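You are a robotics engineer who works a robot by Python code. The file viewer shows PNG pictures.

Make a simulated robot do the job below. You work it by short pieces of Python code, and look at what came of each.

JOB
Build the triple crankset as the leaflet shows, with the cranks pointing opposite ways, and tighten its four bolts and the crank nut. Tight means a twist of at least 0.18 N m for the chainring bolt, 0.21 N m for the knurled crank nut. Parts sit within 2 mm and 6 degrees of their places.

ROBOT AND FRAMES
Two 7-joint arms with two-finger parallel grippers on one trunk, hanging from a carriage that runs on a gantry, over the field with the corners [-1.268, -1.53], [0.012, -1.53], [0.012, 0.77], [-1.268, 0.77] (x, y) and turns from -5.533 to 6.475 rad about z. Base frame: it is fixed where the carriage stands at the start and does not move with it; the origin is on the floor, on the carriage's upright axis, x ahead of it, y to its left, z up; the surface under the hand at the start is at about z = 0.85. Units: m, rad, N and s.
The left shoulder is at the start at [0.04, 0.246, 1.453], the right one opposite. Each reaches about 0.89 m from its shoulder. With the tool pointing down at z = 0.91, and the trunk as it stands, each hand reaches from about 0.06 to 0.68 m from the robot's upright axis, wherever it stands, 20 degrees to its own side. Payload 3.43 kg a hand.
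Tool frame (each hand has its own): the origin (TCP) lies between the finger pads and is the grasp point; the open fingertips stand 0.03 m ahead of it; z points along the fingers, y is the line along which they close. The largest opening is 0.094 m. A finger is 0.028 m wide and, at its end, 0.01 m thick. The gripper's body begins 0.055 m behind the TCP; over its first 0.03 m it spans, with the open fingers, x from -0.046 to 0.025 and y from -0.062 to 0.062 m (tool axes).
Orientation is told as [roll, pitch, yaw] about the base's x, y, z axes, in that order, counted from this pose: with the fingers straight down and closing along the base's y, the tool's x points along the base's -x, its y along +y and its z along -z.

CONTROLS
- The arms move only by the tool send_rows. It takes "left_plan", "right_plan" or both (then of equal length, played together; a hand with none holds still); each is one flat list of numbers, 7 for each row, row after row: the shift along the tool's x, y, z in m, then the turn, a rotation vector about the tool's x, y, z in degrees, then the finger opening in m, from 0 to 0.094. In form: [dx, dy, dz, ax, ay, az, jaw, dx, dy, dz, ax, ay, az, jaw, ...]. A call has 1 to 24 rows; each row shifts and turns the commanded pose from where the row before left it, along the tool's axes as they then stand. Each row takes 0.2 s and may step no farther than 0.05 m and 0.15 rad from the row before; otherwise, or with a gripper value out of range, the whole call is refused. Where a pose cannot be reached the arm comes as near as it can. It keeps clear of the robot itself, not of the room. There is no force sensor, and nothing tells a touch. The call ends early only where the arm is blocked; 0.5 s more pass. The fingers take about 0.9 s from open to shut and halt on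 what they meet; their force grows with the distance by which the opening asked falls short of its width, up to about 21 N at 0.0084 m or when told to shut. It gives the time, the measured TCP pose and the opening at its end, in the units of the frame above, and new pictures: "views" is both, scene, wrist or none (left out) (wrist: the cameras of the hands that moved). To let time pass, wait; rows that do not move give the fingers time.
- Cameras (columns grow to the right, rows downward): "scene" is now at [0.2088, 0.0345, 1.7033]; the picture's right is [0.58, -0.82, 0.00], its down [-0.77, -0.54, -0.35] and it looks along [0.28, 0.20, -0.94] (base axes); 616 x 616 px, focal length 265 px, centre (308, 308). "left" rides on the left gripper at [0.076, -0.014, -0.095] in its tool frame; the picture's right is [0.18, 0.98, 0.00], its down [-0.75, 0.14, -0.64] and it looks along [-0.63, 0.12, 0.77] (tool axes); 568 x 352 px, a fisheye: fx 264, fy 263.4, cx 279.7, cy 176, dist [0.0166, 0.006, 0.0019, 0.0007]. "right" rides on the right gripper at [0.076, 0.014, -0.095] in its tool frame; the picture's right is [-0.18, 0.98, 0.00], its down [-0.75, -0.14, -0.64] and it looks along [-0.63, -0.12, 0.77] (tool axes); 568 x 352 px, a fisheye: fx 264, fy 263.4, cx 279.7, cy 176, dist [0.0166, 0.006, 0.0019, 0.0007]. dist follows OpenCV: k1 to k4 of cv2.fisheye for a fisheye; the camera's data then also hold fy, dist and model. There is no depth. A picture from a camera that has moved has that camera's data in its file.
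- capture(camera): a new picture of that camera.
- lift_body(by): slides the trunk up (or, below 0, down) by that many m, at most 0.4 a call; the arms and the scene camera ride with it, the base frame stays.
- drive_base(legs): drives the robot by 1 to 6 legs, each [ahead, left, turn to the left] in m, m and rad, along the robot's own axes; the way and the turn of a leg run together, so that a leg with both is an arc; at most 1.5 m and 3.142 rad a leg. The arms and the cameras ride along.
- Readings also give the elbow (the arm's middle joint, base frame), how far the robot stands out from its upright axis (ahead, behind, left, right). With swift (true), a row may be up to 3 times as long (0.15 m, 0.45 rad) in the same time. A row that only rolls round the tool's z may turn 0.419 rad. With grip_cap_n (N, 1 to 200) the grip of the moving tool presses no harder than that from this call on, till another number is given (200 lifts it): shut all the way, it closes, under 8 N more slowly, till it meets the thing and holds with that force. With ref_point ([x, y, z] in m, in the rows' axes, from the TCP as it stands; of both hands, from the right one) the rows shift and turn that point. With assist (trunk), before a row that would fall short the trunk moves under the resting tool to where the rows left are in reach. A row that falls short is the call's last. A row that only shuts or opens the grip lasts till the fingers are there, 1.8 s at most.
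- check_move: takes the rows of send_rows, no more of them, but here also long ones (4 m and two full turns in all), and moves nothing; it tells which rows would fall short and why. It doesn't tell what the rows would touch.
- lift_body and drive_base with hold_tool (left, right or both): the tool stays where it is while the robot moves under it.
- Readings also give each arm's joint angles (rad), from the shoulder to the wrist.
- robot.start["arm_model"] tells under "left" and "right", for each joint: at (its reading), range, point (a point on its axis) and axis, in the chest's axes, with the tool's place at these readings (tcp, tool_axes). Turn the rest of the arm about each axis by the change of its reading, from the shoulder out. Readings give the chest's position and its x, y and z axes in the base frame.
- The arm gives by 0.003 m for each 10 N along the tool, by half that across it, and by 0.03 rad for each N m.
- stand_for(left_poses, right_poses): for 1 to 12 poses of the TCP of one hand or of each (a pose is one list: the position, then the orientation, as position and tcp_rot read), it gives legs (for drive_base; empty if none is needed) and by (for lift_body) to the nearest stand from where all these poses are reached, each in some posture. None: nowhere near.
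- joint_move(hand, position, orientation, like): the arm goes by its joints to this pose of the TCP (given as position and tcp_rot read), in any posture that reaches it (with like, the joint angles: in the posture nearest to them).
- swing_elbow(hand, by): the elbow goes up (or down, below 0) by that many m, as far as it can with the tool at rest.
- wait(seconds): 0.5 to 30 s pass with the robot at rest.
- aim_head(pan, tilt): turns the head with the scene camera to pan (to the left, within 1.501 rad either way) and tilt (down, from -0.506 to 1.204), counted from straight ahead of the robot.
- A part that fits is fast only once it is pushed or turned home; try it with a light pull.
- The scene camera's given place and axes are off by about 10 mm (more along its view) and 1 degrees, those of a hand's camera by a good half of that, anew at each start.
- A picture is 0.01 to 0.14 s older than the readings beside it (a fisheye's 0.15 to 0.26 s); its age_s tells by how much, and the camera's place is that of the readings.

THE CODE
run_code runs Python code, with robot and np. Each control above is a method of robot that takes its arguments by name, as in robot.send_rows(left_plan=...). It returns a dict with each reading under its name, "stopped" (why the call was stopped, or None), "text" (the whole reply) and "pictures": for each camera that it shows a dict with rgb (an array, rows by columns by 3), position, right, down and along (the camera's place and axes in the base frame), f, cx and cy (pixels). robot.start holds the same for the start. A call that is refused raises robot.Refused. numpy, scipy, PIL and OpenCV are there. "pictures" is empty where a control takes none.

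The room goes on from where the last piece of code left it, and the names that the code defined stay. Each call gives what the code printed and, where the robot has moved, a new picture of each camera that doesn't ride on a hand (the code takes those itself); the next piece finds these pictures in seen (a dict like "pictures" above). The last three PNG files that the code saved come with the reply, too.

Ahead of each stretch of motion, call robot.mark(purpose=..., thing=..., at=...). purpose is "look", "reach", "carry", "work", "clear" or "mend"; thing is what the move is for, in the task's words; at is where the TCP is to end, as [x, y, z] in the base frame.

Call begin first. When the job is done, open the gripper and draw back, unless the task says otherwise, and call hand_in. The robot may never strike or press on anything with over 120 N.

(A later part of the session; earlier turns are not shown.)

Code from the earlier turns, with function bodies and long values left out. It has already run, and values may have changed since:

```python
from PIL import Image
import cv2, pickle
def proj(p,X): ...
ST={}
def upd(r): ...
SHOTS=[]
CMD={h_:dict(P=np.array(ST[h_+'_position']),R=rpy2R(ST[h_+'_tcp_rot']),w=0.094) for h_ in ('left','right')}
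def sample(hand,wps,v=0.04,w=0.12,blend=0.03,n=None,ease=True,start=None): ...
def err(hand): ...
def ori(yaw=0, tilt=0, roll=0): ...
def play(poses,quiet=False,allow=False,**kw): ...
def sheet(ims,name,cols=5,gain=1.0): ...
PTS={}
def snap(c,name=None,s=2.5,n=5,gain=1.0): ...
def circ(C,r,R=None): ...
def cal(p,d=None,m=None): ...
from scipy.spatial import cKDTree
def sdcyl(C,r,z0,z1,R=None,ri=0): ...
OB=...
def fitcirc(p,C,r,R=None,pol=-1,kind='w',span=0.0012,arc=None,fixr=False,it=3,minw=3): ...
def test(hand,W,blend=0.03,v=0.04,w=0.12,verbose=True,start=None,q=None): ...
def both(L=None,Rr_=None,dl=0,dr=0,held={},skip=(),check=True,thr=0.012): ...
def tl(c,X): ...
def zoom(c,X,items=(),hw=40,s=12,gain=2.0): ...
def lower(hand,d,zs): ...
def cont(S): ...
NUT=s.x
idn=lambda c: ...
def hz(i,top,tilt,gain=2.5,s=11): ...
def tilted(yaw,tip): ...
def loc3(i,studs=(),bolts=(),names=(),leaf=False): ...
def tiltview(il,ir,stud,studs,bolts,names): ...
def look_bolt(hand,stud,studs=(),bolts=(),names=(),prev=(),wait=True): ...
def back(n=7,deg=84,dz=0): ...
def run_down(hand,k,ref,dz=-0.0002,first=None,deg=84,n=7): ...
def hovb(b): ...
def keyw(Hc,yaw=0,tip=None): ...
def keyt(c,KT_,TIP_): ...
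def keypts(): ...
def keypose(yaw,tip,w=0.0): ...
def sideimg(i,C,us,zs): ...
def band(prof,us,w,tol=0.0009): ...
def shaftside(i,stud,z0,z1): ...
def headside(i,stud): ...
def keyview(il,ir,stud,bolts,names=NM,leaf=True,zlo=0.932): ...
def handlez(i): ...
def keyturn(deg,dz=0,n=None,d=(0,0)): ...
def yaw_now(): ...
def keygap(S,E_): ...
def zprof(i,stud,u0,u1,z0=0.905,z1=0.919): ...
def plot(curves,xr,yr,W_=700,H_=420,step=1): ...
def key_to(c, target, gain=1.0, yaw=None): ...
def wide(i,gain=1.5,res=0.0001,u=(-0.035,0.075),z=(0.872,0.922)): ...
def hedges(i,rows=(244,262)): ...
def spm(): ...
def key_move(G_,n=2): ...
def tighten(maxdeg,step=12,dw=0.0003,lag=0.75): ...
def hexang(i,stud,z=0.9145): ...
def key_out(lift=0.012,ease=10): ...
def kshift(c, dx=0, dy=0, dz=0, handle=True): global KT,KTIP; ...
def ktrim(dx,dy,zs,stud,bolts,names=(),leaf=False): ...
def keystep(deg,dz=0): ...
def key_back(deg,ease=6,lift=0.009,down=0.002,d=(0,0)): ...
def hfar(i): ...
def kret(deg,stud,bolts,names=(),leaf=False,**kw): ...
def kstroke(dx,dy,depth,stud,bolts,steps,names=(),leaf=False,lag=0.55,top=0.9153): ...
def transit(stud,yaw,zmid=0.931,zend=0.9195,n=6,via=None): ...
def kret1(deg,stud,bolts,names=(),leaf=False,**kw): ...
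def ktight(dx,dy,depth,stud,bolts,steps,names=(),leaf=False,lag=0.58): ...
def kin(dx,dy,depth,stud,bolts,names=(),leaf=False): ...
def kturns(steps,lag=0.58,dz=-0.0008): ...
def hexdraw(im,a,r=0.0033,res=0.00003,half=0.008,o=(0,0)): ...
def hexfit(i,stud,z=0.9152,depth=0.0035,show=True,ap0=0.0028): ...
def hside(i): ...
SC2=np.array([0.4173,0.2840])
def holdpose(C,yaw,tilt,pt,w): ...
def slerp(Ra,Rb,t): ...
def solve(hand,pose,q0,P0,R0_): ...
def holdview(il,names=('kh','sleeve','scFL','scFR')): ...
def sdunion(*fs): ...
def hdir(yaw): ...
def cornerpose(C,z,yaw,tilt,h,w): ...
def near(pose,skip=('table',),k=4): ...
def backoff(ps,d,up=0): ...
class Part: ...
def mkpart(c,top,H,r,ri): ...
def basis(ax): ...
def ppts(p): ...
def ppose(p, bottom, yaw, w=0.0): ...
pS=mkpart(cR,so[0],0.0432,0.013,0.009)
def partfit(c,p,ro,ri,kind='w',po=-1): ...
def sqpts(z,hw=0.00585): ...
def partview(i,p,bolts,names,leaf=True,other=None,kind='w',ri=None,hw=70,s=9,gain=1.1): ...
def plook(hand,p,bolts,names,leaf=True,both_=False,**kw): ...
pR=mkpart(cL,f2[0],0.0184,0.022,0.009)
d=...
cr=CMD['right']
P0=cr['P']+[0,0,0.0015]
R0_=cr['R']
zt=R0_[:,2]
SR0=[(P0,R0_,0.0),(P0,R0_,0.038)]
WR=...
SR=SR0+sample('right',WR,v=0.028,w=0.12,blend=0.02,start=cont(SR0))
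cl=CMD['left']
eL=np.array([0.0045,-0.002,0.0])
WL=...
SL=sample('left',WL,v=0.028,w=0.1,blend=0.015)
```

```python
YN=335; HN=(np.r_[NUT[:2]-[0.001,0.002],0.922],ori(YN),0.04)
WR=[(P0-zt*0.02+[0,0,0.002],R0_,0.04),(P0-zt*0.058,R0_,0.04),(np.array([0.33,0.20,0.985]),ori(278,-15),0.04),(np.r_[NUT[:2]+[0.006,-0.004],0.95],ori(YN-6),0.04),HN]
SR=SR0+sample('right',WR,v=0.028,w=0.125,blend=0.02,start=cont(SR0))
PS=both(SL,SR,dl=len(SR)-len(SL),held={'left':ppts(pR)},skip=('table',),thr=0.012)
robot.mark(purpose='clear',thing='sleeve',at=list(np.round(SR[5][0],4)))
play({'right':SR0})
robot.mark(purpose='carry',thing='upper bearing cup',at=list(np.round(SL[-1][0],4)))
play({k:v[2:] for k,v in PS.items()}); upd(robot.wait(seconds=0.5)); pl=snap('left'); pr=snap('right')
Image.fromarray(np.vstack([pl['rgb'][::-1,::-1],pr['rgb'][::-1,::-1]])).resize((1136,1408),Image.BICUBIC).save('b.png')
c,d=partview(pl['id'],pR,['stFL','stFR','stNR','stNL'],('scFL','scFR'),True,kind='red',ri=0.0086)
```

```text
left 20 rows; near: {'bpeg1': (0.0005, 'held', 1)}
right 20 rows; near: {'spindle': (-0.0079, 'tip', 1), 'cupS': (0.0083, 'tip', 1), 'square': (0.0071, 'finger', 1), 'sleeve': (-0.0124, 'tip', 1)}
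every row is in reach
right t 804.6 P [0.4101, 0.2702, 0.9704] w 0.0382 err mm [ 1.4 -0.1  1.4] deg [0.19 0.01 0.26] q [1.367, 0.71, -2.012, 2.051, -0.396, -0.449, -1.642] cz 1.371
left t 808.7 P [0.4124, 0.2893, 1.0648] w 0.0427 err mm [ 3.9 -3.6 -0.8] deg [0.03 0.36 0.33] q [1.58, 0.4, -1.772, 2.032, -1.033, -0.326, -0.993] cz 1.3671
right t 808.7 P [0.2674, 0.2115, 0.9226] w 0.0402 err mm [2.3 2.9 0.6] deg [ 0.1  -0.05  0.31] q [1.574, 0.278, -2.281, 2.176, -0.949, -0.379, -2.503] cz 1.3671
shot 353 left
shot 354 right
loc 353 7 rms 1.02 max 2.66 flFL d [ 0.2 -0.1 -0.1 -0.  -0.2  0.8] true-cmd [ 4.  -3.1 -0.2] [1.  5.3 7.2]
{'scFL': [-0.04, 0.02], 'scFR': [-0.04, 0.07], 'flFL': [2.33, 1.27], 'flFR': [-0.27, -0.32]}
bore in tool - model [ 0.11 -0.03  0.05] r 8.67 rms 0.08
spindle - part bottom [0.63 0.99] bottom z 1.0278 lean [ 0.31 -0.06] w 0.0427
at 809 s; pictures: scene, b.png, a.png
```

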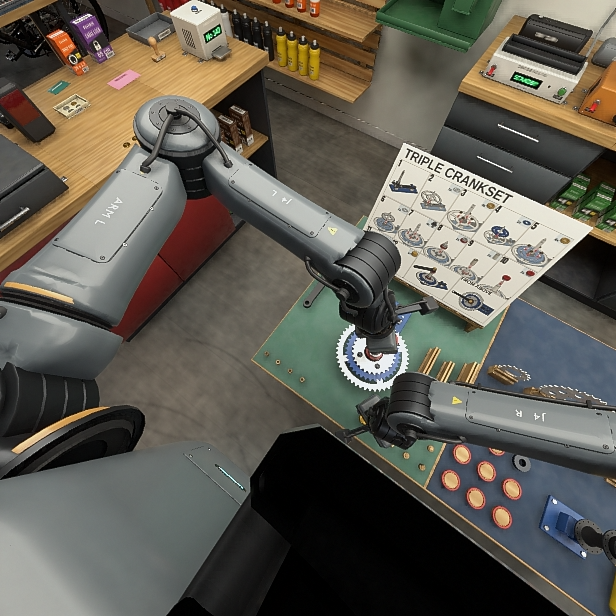

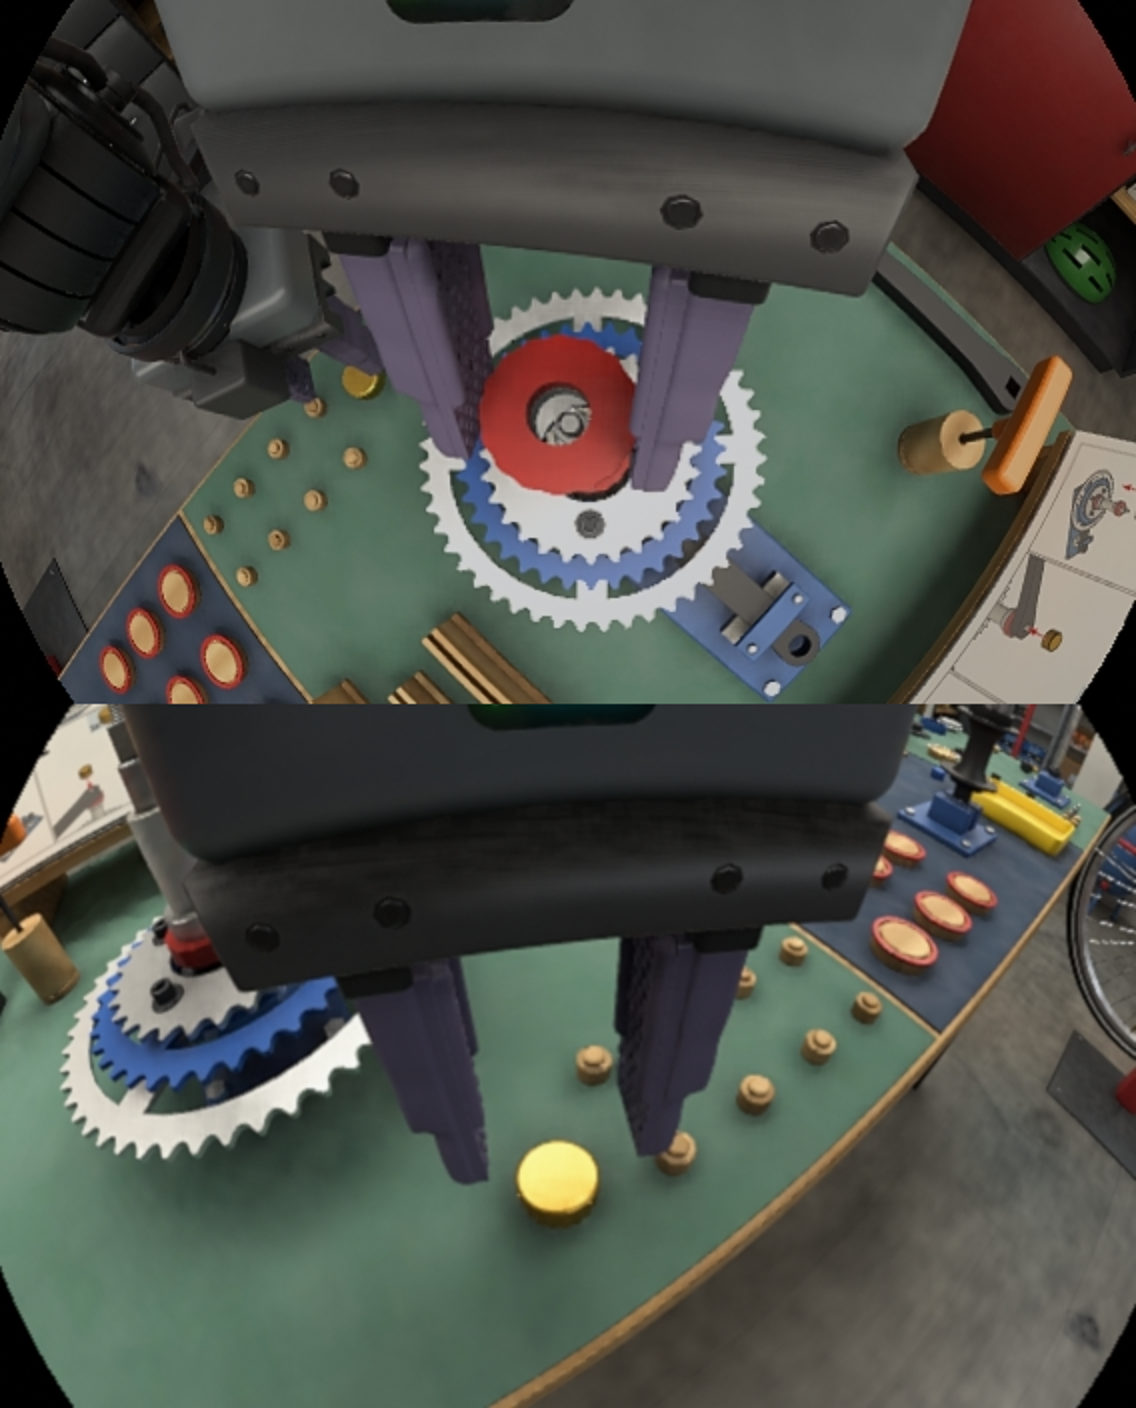

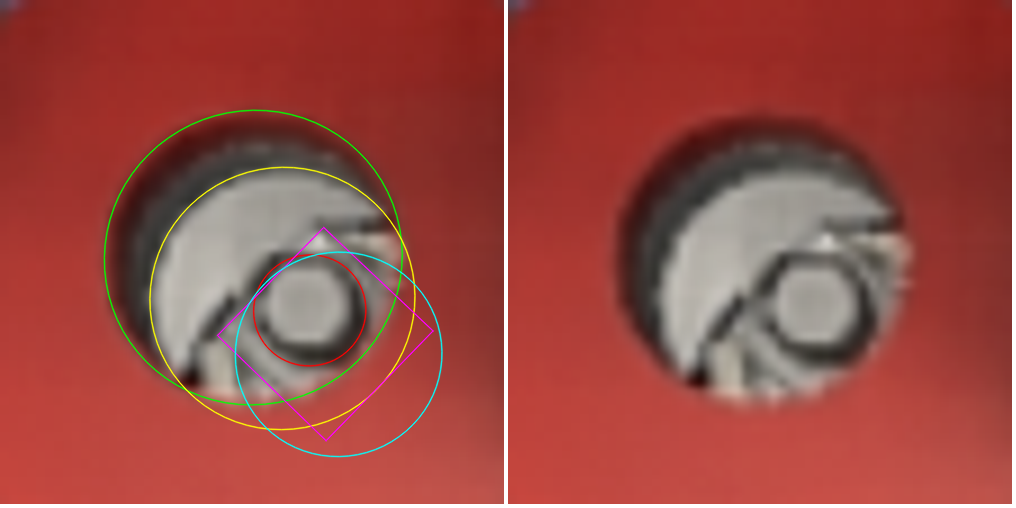

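```python
def stackview(i,zc=0.955,hz=0.062,hu=0.045,res=0.00014,items=(),gain=1.2):
    c=cal(i); C=np.r_[SC2,zc]; v=C-c['position']; v[2]=0; v/=np.linalg.norm(v); e1=np.cross(v,[0,0,1.])
    U,V=np.meshgrid(np.arange(-hu,hu,res),np.arange(-hz,hz,res)); P=C+U.reshape(-1,1)*e1-V.reshape(-1,1)*np.array([0,0,1.])
    uv=proj(c,P).astype(np.float32); im=cv2.remap(c['rgb'],uv[:,0].reshape(U.shape),uv[:,1].reshape(U.shape),cv2.INTER_CUBIC); im=(255*np.clip(im/255.*gain,0,1)**0.7).astype(np.uint8)
    for X,col in items:
        r=X-c['position']; Y=c['position']+r*(((C-c['position'])@v)/(r@v))[:,None]; q=np.c_[((Y-C)@e1+hu)/res,(hz-(Y-C)[:,2])/res]
        cv2.polylines(im,[np.round(q*16).astype(np.int32)],False,col,1,cv2.LINE_AA,4)
    for z in np.arange(np.ceil((zc-hz)*500)*2,(zc+hz)*1000,2):
        y=int(round((zc+hz-z/1000)/res)); L=30 if z%10==0 else 12; cv2.line(im,(0,y),(L,y),(255,0,0),1)
        if L==30: cv2.putText(im,'%d'%z,(32,y+4),0,0.4,(255,0,0),1)
    return im
cR=loc3(354,[],['stNL'],(),False)
G_=(0,255,0); Y_=(255,255,0)
it=[(circ(np.r_[SC2,z],r),col) for z,r,col in ((0.909,0.022,G_),(0.9185,0.022,G_),(0.9274,0.0168,Y_),(0.9706,0.013,G_),(0.9925,0.0085,Y_))]+[(sqpts(1.006),Y_),(circ(np.r_[PTS['stNL'][:2],0.9087],0.0079),Y_),(circ(np.r_[PTS['stNL'][:2],0.9144],0.0046),Y_)]
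fn=fitcirc(cR,np.r_[NUT[:2],0.863],0.0135,None,-1,'brass',0.003); print(fn)
it2=[(circ(fn[0],fn[1]),G_),(circ(np.r_[fn[0][:2],0.85],fn[1]),Y_)]
sheet([stackview(354,items=it),stackview(354)],'a.png',2); sheet([zoom(cR,fn[0],it2,80,8,1.0),zoom(cR,fn[0],[],80,8,1.0)],'b.png',2)
```

```text
loc 354 1 rms 0.21 max 0.21 flNL d [ 0.3 -1.7 -0.4 -0.4  0.2 -1.3] true-cmd [2.3 1.  0.6] [ 4.8 -0.3  2.1]
{'flNL': [-0.2, 0.07]}
(array([0.267, 0.211, 0.863]), np.float64(0.013292461779079924), 0.00011069908316729281)
at 809 s; pictures: a.png, b.png
```

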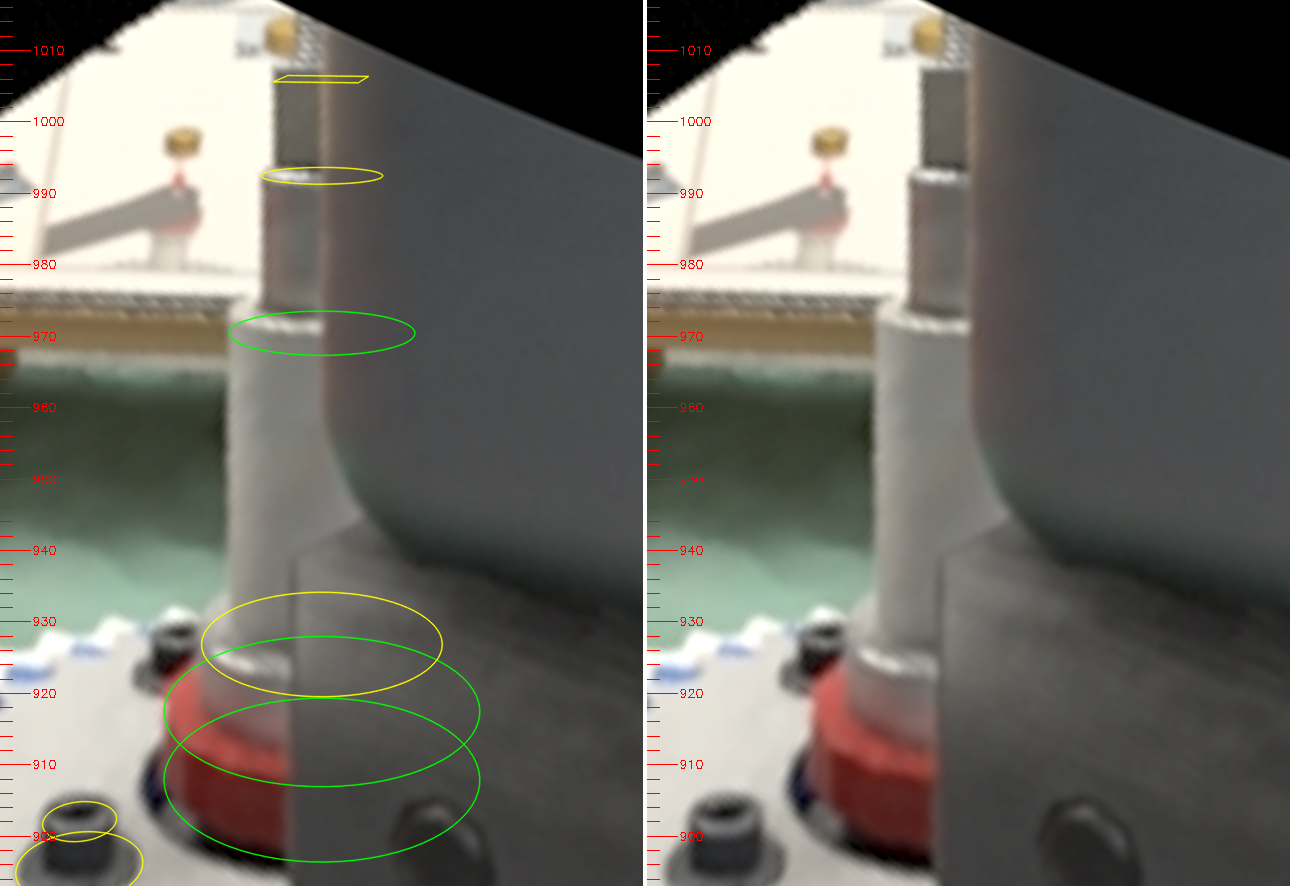

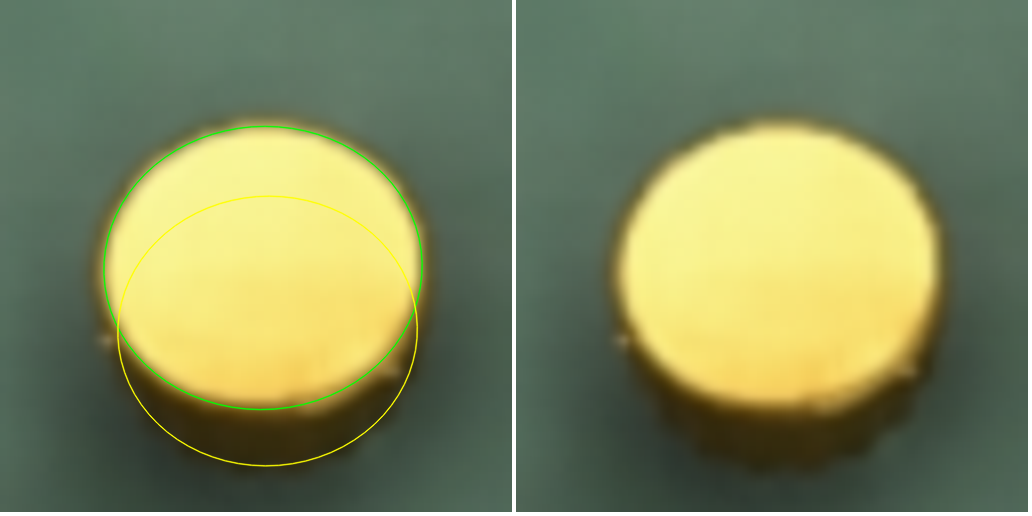

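```python
NUT=np.r_[fn[0][:2],0.863]; OB['nut']=sdcyl(NUT,0.014,0.85,0.863); OB['sleeve']=sdcyl(SC2,0.013,0.929,0.9735)
eR=np.array([0.0018,0.0012,0.0015])
SR=sample('right',[(np.r_[NUT[:2],0.8835]-eR,ori(YN),0.038)],n=5); SL=lower('left',(0.0002,0.0007),[-0.002,-0.007,-0.012,-0.016,-0.018])
PS=both(SL,SR,held={'left':ppts(pR)},thr=0.008,check=False)
play(PS)
c,d=plook('left',pR,['stFR'],('scFL','scFR'),True,kind='red',ri=0.0086)
pr=snap('right'); cR=loc3(pr['id'],[],['stNL'],(),False); fn=fitcirc(cR,NUT,0.0133,None,-1,'brass',0.003); print(fn,np.round(tl(cR,fn[0])*1000,2),cR['P'])
it2=[(circ(fn[0],fn[1]),G_),(circ(np.r_[fn[0][:2],0.85],fn[1]),Y_)]
Image.fromarray(pr['rgb'][::-1,::-1]).resize((1136,704),Image.BICUBIC).save('b.png')
```

```text
left 5 rows; near: {'thread': (-0.0002, 'tip', 5)}
right 5 rows; near: {'nut': (0.003, 'tip', 4), 'peg3': (0.0049, 'tip', 4), 'table': (0.002, 'tip', 5)}
left t 810.7 P [0.4115, 0.2914, 1.0473] w 0.0427 err mm [ 2.8 -2.2 -0.3] deg [0.03 0.36 0.33] q [1.546, 0.403, -1.792, 2.019, -1.005, -0.356, -1.025] cz 1.367
right t 810.7 P [0.2672, 0.2132, 0.8818] w 0.0381 err mm [ 2.   3.4 -0.2] deg [0.28 0.06 0.19] q [1.484, 0.253, -2.321, 2.072, -0.894, -0.421, -2.576] cz 1.367
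shot 355 left
loc 355 5 rms 0.28 max 0.61 scFR d [ 0.2  0.5  0.4  0.2 -0.7  0.8] true-cmd [ 2.5 -2.   0.8] [0.6 5.7 7.1]
{'scFL': [0.01, 0.13], 'scFR': [0.15, -0.59], 'flFR': [-0.04, -0.01]}
bore in tool - model [ 0.09 -0.    0.04] r 8.67 rms 0.08
spindle - part bottom [ 1.92 -0.72] bottom z 1.0108 lean [ 0.33 -0.03] w 0.0427
shot 356 right
loc 356 1 rms 0.10 max 0.10 flNL d [ 0.4 -1.1  0.1  0.2 -0.  -1. ] true-cmd [2.5 2.  0.4] [4.8 0.7 1.8]
{'flNL': [-0.08, 0.06]}
(array([0.2674, 0.211 , 0.863 ]), np.float64(0.013173032496117454), 9.059878993203852e-05) [-0.06 -0.97 19.38] [0.2678 0.2118 0.8824]
at 811 s; pictures: scene, a.png, b.png
```

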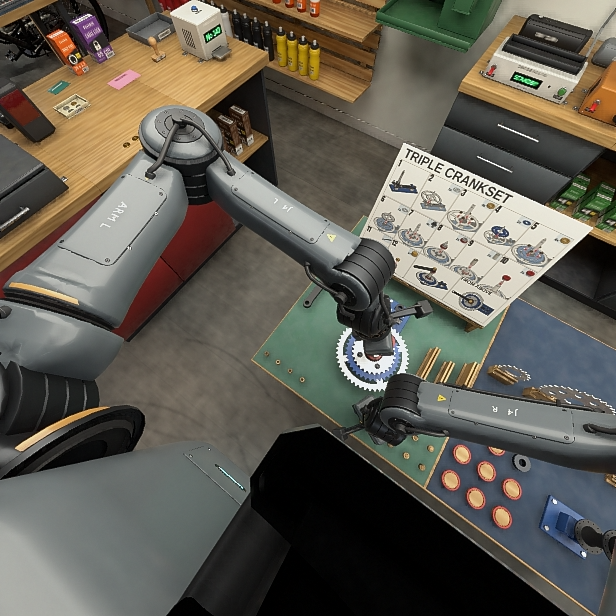

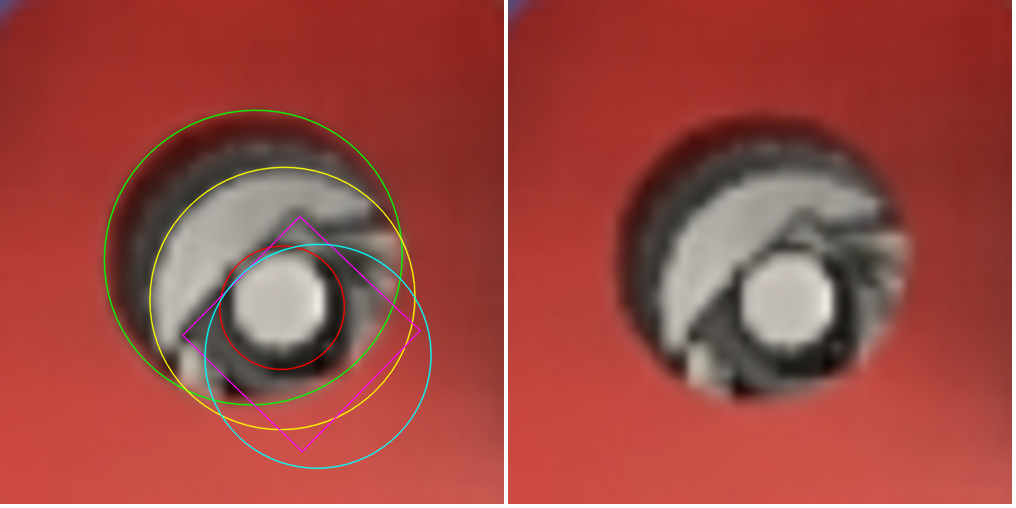

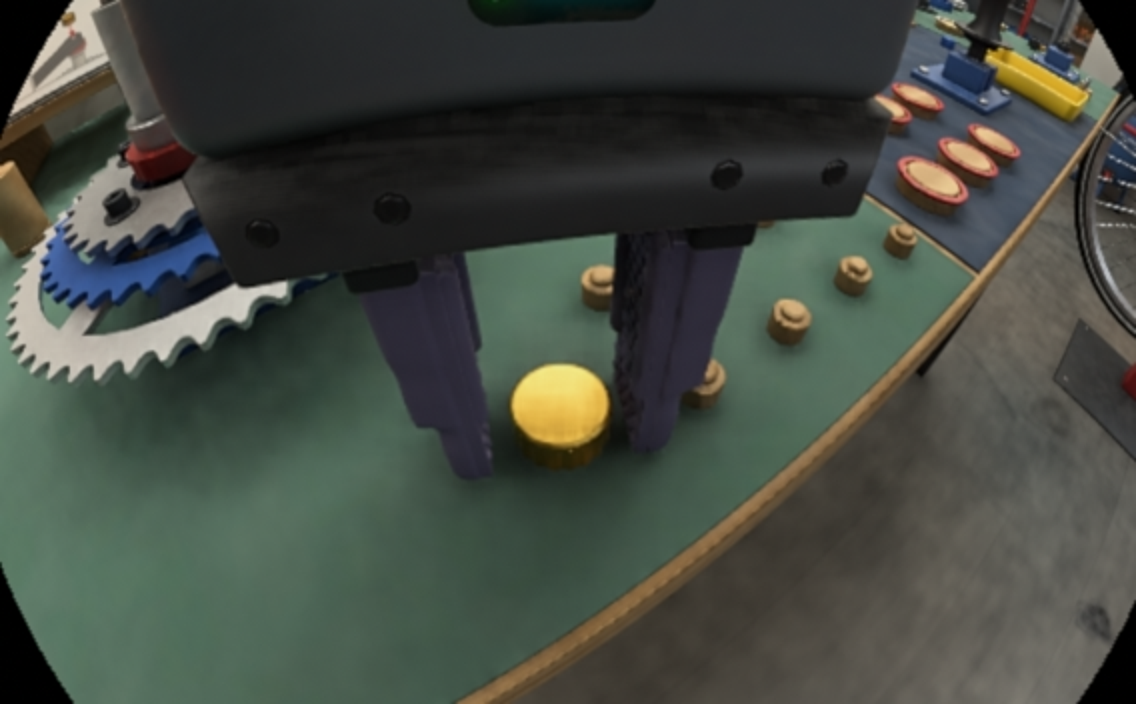

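```python
cr=CMD['right']; Pn=cr['P']-cr['R'][:,1]*0.0007-[0,0,0.0004]
play({'right':[(Pn,cr['R'],0.033),(Pn,cr['R'],0.0)],'left':lower('left',(0.0011,-0.0003),[-0.0005,-0.0012])})
c,d=plook('left',pR,['stFR'],('scFL','scFR'),True,kind='red',ri=0.0086)
pr=snap('right'); cR=loc3(pr['id'],[],['stNL'],(),False); fn=fitcirc(cR,NUT,0.0133,None,-1,'brass',0.002); print(fn,np.round(tl(cR,fn[0])*1000,2),cR['P'],ST['right_width'])
pN=mkpart(cR,fn[0],0.013,0.014,0.004); print(pN.top,pN.ax)
it2=[(circ(fn[0],fn[1]),G_),(circ(np.r_[fn[0][:2],0.85],0.014),Y_)]
sheet([zoom(cR,fn[0],it2,100,6.5,1.6),zoom(cR,fn[0],[],100,6.5,1.6)],'b.png',2)
```

```text
right t 812.1 P [0.2673, 0.2131, 0.8819] w 0.0271 err mm [2.4 3.9 0.3] deg [0.28 0.06 0.19] q [1.484, 0.255, -2.321, 2.072, -0.894, -0.421, -2.576] cz 1.367
left t 812.1 P [0.4116, 0.2921, 1.0455] w 0.0427 err mm [ 1.8 -1.2 -0.9] deg [0.07 0.2  0.46] q [1.545, 0.403, -1.794, 2.014, -1.002, -0.356, -1.031] cz 1.367
shot 357 left
loc 357 5 rms 0.29 max 0.60 scFR d [ 0.5 -0.3  0.4 -0.3 -0.9  0.6] true-cmd [ 2.5 -1.4  0.4] [0.6 4.8 6.9]
{'scFL': [-0.09, 0.16], 'scFR': [0.2, -0.57], 'flFR': [0.0, -0.09]}
bore in tool - model [ 0.1  -0.02  0.05] r 8.65 rms 0.08
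spindle - part bottom [ 0.85 -1.  ] bottom z 1.0092 lean [ 0.28 -0.03] w 0.0427
shot 358 right
loc 358 1 rms 0.10 max 0.10 flNL d [ 0.4 -1.1  0.1  0.2 -0.  -1. ] true-cmd [2.8 2.6 0.7] [4.8 0.6 1.8]
{'flNL': [-0.08, 0.06]}
(array([0.268, 0.212, 0.863]), np.float64(0.013196468270002397), 0.00012679058873095694) [-0.1   0.24 19.33] [0.2678 0.2118 0.8823] 0.0271
[-0.0001  0.0002  0.0193] [ 0.0026  0.0041 -1.    ]
at 813 s; pictures: scene, a.png, b.png
```

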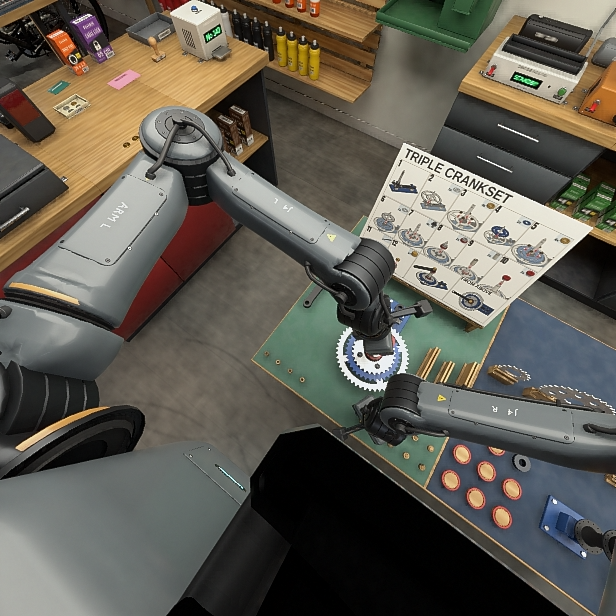

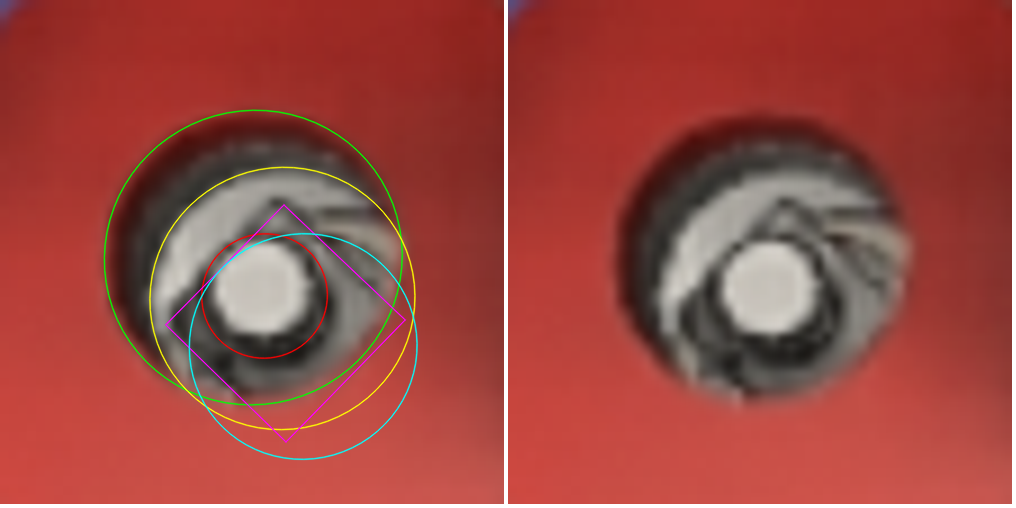

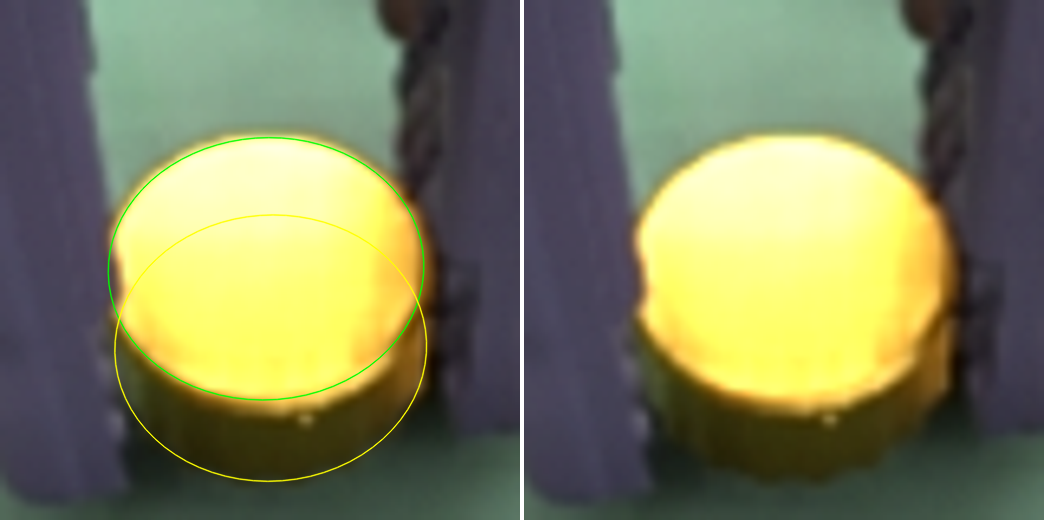

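```python
play({'left':lower('left',(0.00025,-0.0005),[-0.001,-0.006])})
if err('left')[0][2]<2.3: play({'left':lower('left',(0,0),[-0.004,-0.008])})
c,d=plook('left',pR,['stFR'],('scFL','scFR'),False,kind='red',ri=0.0086)
```

```text
left t 813.5 P [0.4126, 0.2925, 1.0402] w 0.0427 err mm [ 2.6 -0.3 -0.2] deg [-0.05  0.37  0.3 ] q [1.532, 0.403, -1.801, 2.004, -0.988, -0.363, -1.047] cz 1.367
left t 814.2 P [0.4128, 0.2909, 1.0318] w 0.0427 err mm [ 2.8 -1.9 -0.6] deg [-0.05  0.37  0.3 ] q [1.515, 0.401, -1.81, 1.991, -0.972, -0.375, -1.066] cz 1.3671
shot 359 left
fail scFR 359
loc 359 2 rms 0.11 max 0.14 scFL d [ 0.8  0.4  0.2  0.4 -0.7  0.5] true-cmd [ 3.3 -2.  -0.5] [-0.8  6.5  5.4]
{'scFL': [-0.14, 0.03], 'flFR': [-0.04, -0.04]}
bore in tool - model [ 0.04 -0.01  0.02] r 8.70 rms 0.07
spindle - part bottom [-0.14  0.12] bottom z 0.9942 lean [0.37 0.05] w 0.0427
at 815 s; pictures: scene, a.png
```

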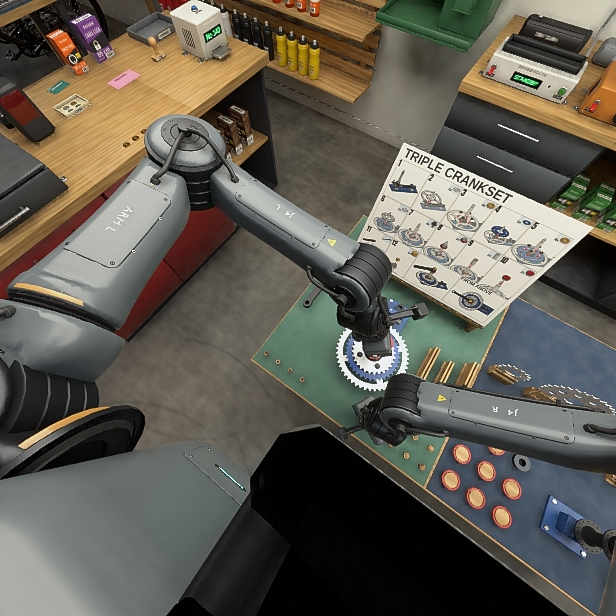

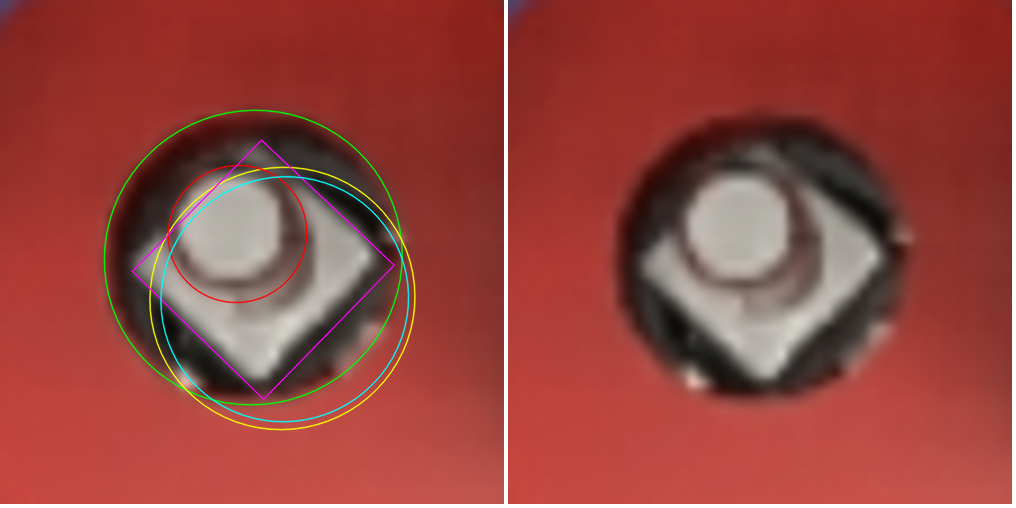

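```python
play({'left':lower('left',(-0.00035,0.0002),[-0.0008,-0.006])})
if err('left')[0][2]<2.0: play({'left':lower('left',(0,0),[-0.005,-0.011,-0.015])})
c,d=plook('left',pR,['stFR'],('scFL',),False,kind='red',ri=0.0086)
```

```text
left t 815.5 P [0.4123, 0.2912, 1.0266] w 0.0427 err mm [ 2.6 -1.8  0.2] deg [0.1  0.47 0.3 ] q [1.504, 0.401, -1.819, 1.988, -0.963, -0.389, -1.073] cz 1.367
left t 816.3 P [0.4134, 0.2914, 1.0124] w 0.0427 err mm [ 3.7 -1.6  1. ] deg [0.12 0.23 0.28] q [1.478, 0.396, -1.834, 1.967, -0.937, -0.41, -1.103] cz 1.3671
shot 360 left
loc 360 2 rms 0.06 max 0.07 scFL d [-0.1  0.2  0.1  0.2 -0.1  0.1] true-cmd [ 3.3 -1.5  0.7] [1.2 4.9 6.4]
{'scFL': [-0.07, 0.01], 'flFR': [0.02, 0.01]}
bore in tool - model [-0.24  0.23 -0.11] r 8.98 rms 0.15
spindle - part bottom [ 0.19 -0.68] bottom z 0.9745 lean [ 0.28 -0.07] w 0.0427
at 817 s; pictures: scene, a.png
```

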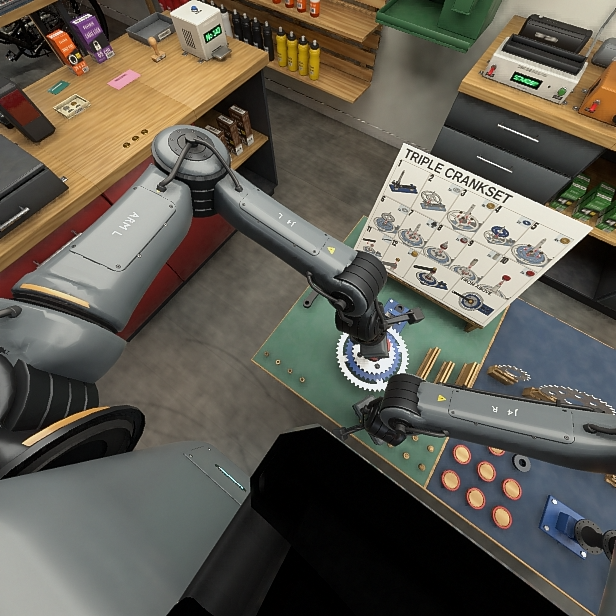

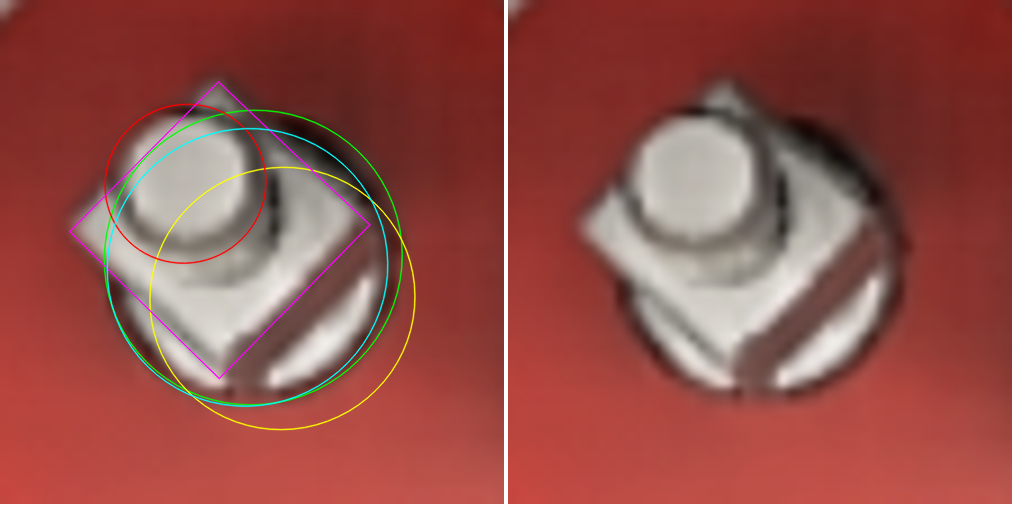

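```python
ims=[]
def rect(i,C,hx,hy,res,gain=1.5):
    c=cal(i); U,V=np.meshgrid(np.arange(-hx,hx,res),np.arange(hy,-hy,-res)); P=np.array(C)+np.c_[U.ravel(),V.ravel(),0*U.ravel()]
    uv=proj(c,P).astype(np.float32); im=cv2.remap(c['rgb'],uv[:,0].reshape(U.shape),uv[:,1].reshape(U.shape),cv2.INTER_CUBIC); im=(255*np.clip(im/255.*gain,0,1)**0.7).astype(np.uint8)
    for x in np.arange(np.ceil((C[0]-hx)*100),(C[0]+hx)*100): u=int((x/100-C[0]+hx)/res); cv2.line(im,(u,0),(u,8),(255,255,0),1); cv2.putText(im,'%d'%x,(u-8,22),0,0.4,(255,255,0),1)
    for y in np.arange(np.ceil((C[1]-hy)*100),(C[1]+hy)*100): v=int((C[1]+hy-y/100)/res); cv2.line(im,(0,v),(8,v),(255,255,0),1); cv2.putText(im,'%d'%y,(10,v+4),0,0.4,(255,255,0),1)
    cv2.putText(im,str(i),(60,50),0,0.6,(255,0,0),1); return im
ims=[rect(i,(0.53,0.532,0.862),0.115,0.03,0.0002) for i in (324,327,329,331)]
sheet(ims,'a.png',1)
im=SHOTS[335]['rgb'][::-1,::-1]; a=cv2.resize(im[60:300,470:568],None,fx=4,fy=4,interpolation=cv2.INTER_CUBIC); im=SHOTS[327]['rgb'][::-1,::-1]; b=cv2.resize(im[130:310,370:500],None,fx=5.33,fy=5.33,interpolation=cv2.INTER_CUBIC)
im=SHOTS[331]['rgb'][::-1,::-1]; c_=cv2.resize(im[260:352,190:350],None,fx=5,fy=5,interpolation=cv2.INTER_CUBIC)
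sheet([a,b,c_],'b.png',3)
```

```text
at 817 s; pictures: a.png
```

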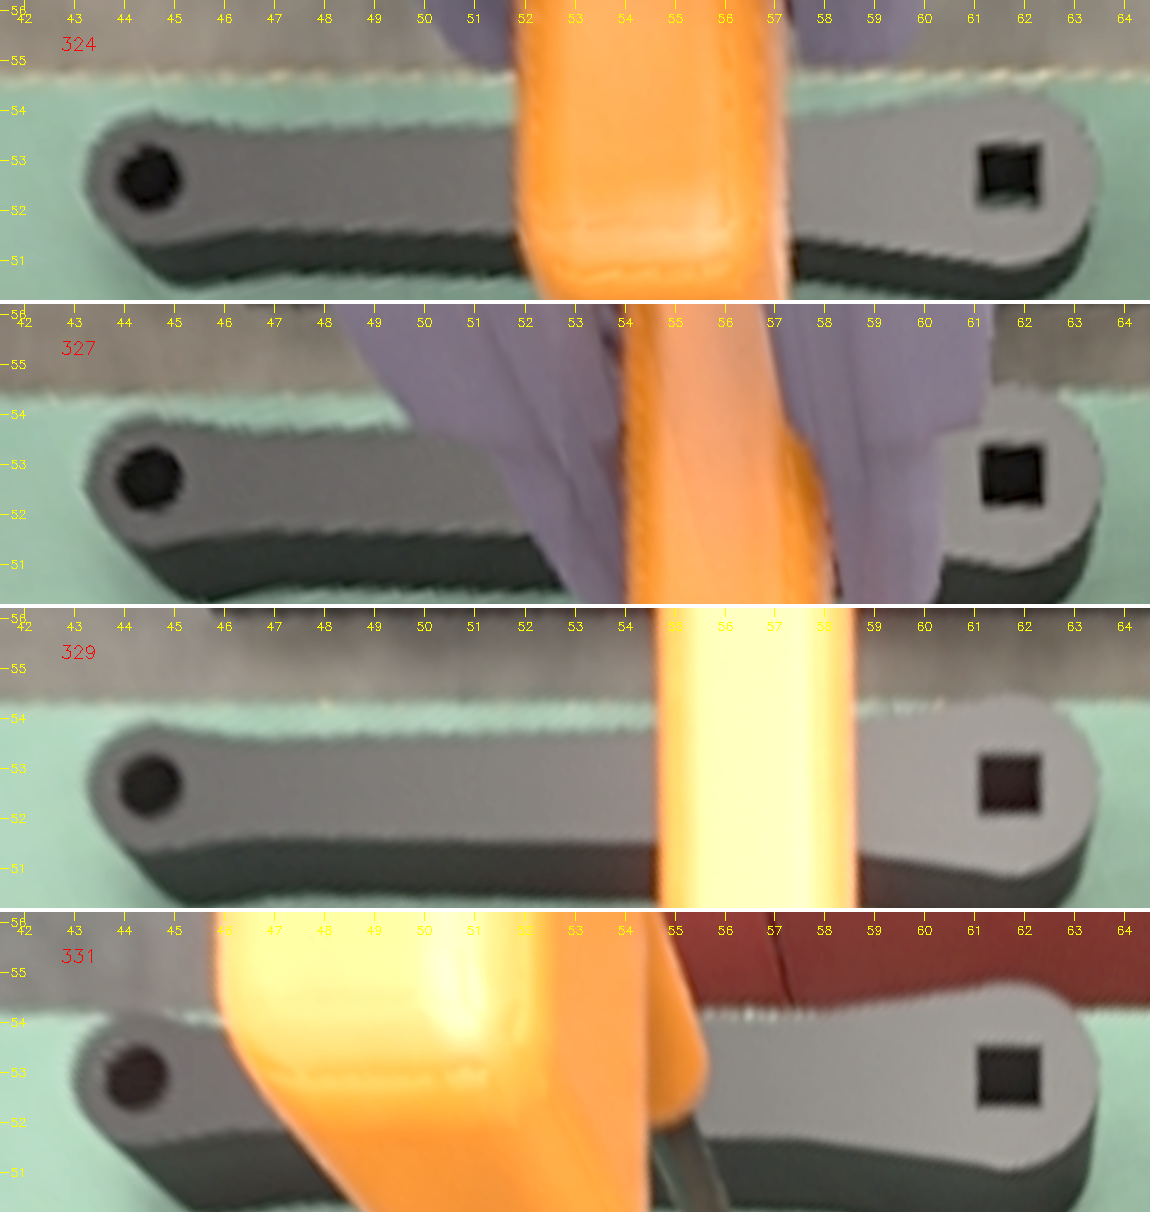

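```python
SQ=np.array([0.6163,0.5256,0.8642])
def crankpts():
    xs=np.arange(-0.183,0.0171,0.004); hw=np.interp(xs,[-0.183,-0.179,-0.170,-0.15,-0.042,0,0.012,0.017],[0.002,0.0095,0.013,0.010,0.012,0.017,0.012,0.002])
    return np.array([[x,s*h,z] for x,h in zip(xs,hw) for s in (-1,-0.5,0,0.5,1) for z in (0,-0.007,-0.0142)])
CP=crankpts(); _t=cKDTree(SQ+CP); OB['crank2']=lambda X:_t.query(X)[0]
OB['cupR']=sdunion(sdcyl(SC2,0.022,0.981,0.9925),sdcyl(SC2,0.0168,0.9735,0.9925)); OB.pop('nut')
G3=cornerpose(SQ,0.8518,-180,-12,-0.074,0.036); print(G3[0],near(G3,k=5),'hole in tool',G3[1].T@(SQ-G3[0]))
H3=(G3[0]+[-0.006,0,0.040],G3[1],0.038)
cl=CMD['left']; P0=cl['P']-[0,0,0.0009]; R0_=cl['R']; zt=R0_[:,2]
SL0=[(P0,R0_,0.0),(P0,R0_,0.054)]
WL=[(P0-zt*0.022,R0_,0.054),(P0-zt*0.05,R0_,0.054),(np.array([0.46,0.45,1.04]),ori(-208,-18),0.045),(np.array([0.522,0.523,0.975]),ori(-182,-12),0.038),H3]
test('left',WL+[G3]); SL=SL0+sample('left',WL,v=0.035,w=0.12,blend=0.025,start=cont(SL0))
cr=CMD['right']; WR=[(cr['P']+[0,0,0.035],cr['R'],0.0),(np.array([0.30,0.17,0.98]),ori(338),0.0),(np.array([0.36,0.13,1.03]),ori(345),0.0)]
test('right',WR); SR=sample('right',WR,v=0.025,blend=0.02)
PS=both(SL,SR,dr=4,held={'right':ppts(pN)},skip=('table',),thr=0.016); print([near((p[0]+[0.003,-0.0015,0],p[1],p[2]),k=1) for p in SL[1:6]])
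```

```text
[0.5498 0.5256 0.8841] [(6.1, 'crank2', 'tip'), (11.7, 'key', 'rail'), (36.1, 'holder', 'finger'), (42.5, 'leaflet', 'cam'), (68.5, 'leafbase', 'cam')] hole in tool [0.061  0.     0.0333]
q 14 end [ 1.32  0.56 -1.92  1.38 -0.92 -0.27 -0.78] minmarg 0.36 at 7 maxstep 0.13 J7 [-1.1  -0.66]
o 14 end [ 1.29  0.57 -1.86  1.37 -0.94 -0.3  -0.8 ] minmarg 0.40 at 2 maxstep 0.13 J7 [-1.08 -0.62]
o.1 14 end [ 1.3   0.57 -1.87  1.37 -0.94 -0.29 -0.8 ] minmarg 0.40 at 2 maxstep 0.14 J7 [-1.09 -0.61]
q 7 end [ 1.92  0.59 -2.28  2.21 -1.   -0.05 -2.95] minmarg 0.26 at 3 maxstep 0.12 J7 [-2.95 -2.54]
o 7 end [ 1.82  0.65 -2.15  2.2  -1.11 -0.08 -2.98] minmarg 0.26 at 3 maxstep 0.12 J7 [-2.98 -2.58]
o.1 7 end [ 1.82  0.65 -2.15  2.2  -1.11 -0.08 -2.98] minmarg 0.26 at 3 maxstep 0.12 J7 [-2.98 -2.56]
left 15 rows; near: {'spindle': (-0.0074, 'tip', 1), 'thread': (-0.0028, 'tip', 1), 'square': (-0.0046, 'tip', 1), 'sleeve': (0.0039, 'tip', 1), 'cupR': (-0.0094, 'tip', 1)}
right 15 rows; near: {}
every row is in reach
[[(4.6, 'cupR', 'tip')], [(8.5, 'cupR', 'tip')], [(22.3, 'thread', 'tip')], [(19.9, 'thread', 'tip')], [(41.5, 'cupR', 'tip')]]
at 817 s; pictures: scene
```

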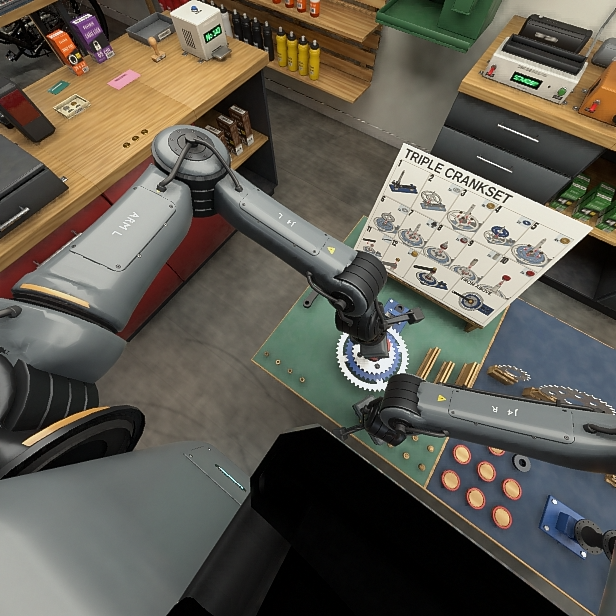

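```python
WR=[(cr['P']+[0,0,0.035],cr['R'],0.0),(np.array([0.295,0.17,0.98]),ori(335),0.0),(np.array([0.335,0.13,1.03]),ori(335),0.0)]
test('right',WR); SR=sample('right',WR,v=0.025,blend=0.02)
PS=both(SL,SR,dr=4,held={'right':ppts(pN)},skip=('table',),thr=0.016)
robot.mark(purpose='clear',thing='upper bearing cup',at=list(np.round(SL[4][0],4)))
play({'left':SL0})
robot.mark(purpose='reach',thing='loose crank',at=list(np.round(H3[0],4)))
play({k:v[2:] for k,v in PS.items()}); upd(robot.wait(seconds=0.5)); pl=snap('left'); pr=snap('right')
Image.fromarray(np.vstack([pl['rgb'][::-1,::-1],pr['rgb'][::-1,::-1]])).resize((1136,1408),Image.BICUBIC).save('b.png')
cR=loc3(pr['id'],[],['stNL','stFL','stNR'],(),False)
it=[(circ(np.r_[SC2,z],r),col) for z,r,col in ((0.9095,0.022,G_),(0.9205,0.022,G_),(0.929,0.0168,Y_),(0.9815,0.022,G_),(0.9925,0.022,G_),(1.0205,0.004,Y_))]+[(sqpts(1.0075,0.0055),Y_)]
sheet([stackview(pr['id'],0.96,0.07,0.045,0.00016,items=it),stackview(pr['id'],0.96,0.07,0.045,0.00016)],'a.png',2)
```

```text
q 6 end [ 1.9   0.61 -2.26  2.29 -1.02 -0.1  -2.72] minmarg 0.22 at 4 maxstep 0.09 J7 [-2.72 -2.53]
o 6 end [ 1.8   0.67 -2.14  2.28 -1.13 -0.12 -2.75] minmarg 0.23 at 4 maxstep 0.12 J7 [-2.75 -2.57]
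o.1 6 end [ 1.82  0.66 -2.16  2.28 -1.11 -0.12 -2.74] minmarg 0.23 at 4 maxstep 0.10 J7 [-2.74 -2.56]
left 15 rows; near: {'spindle': (-0.0074, 'tip', 1), 'thread': (-0.0028, 'tip', 1), 'square': (-0.0046, 'tip', 1), 'sleeve': (0.0039, 'tip', 1), 'cupR': (-0.0094, 'tip', 1)}
right 15 rows; near: {}
every row is in reach
left t 817.7 P [0.4123, 0.2931, 1.01] w 0.0539 err mm [ 2.6  0.1 -0.5] deg [0.06 0.32 0.35] q [1.477, 0.4, -1.838, 1.97, -0.934, -0.412, -1.105] cz 1.367
left t 820.7 P [0.5456, 0.5261, 0.924] w 0.0378 err mm [ 1.8  0.5 -0.1] deg [-0.06  0.43  0.48] q [1.401, 0.606, -1.888, 1.484, -1.012, -0.257, -0.712] cz 1.3658
right t 820.7 P [0.3357, 0.1314, 1.0293] w 0.0271 err mm [ 0.7  1.4 -0.7] deg [0.28 0.06 0.19] q [1.897, 0.634, -2.229, 2.293, -1.051, -0.091, -2.73] cz 1.3658
shot 361 left
shot 362 right
loc 362 3 rms 1.19 max 2.04 flFL d [ 0.5 -1.3  0.  -0.7 -0.4 -1.3] true-cmd [1.3 0.5 0.5] [3.8 0.2 1.7]
{'flNR': [-0.16, 0.01], 'flNL': [0.11, -0.08], 'flFL': [-0.81, 1.88]}
at 821 s; pictures: scene, b.png, a.png
```

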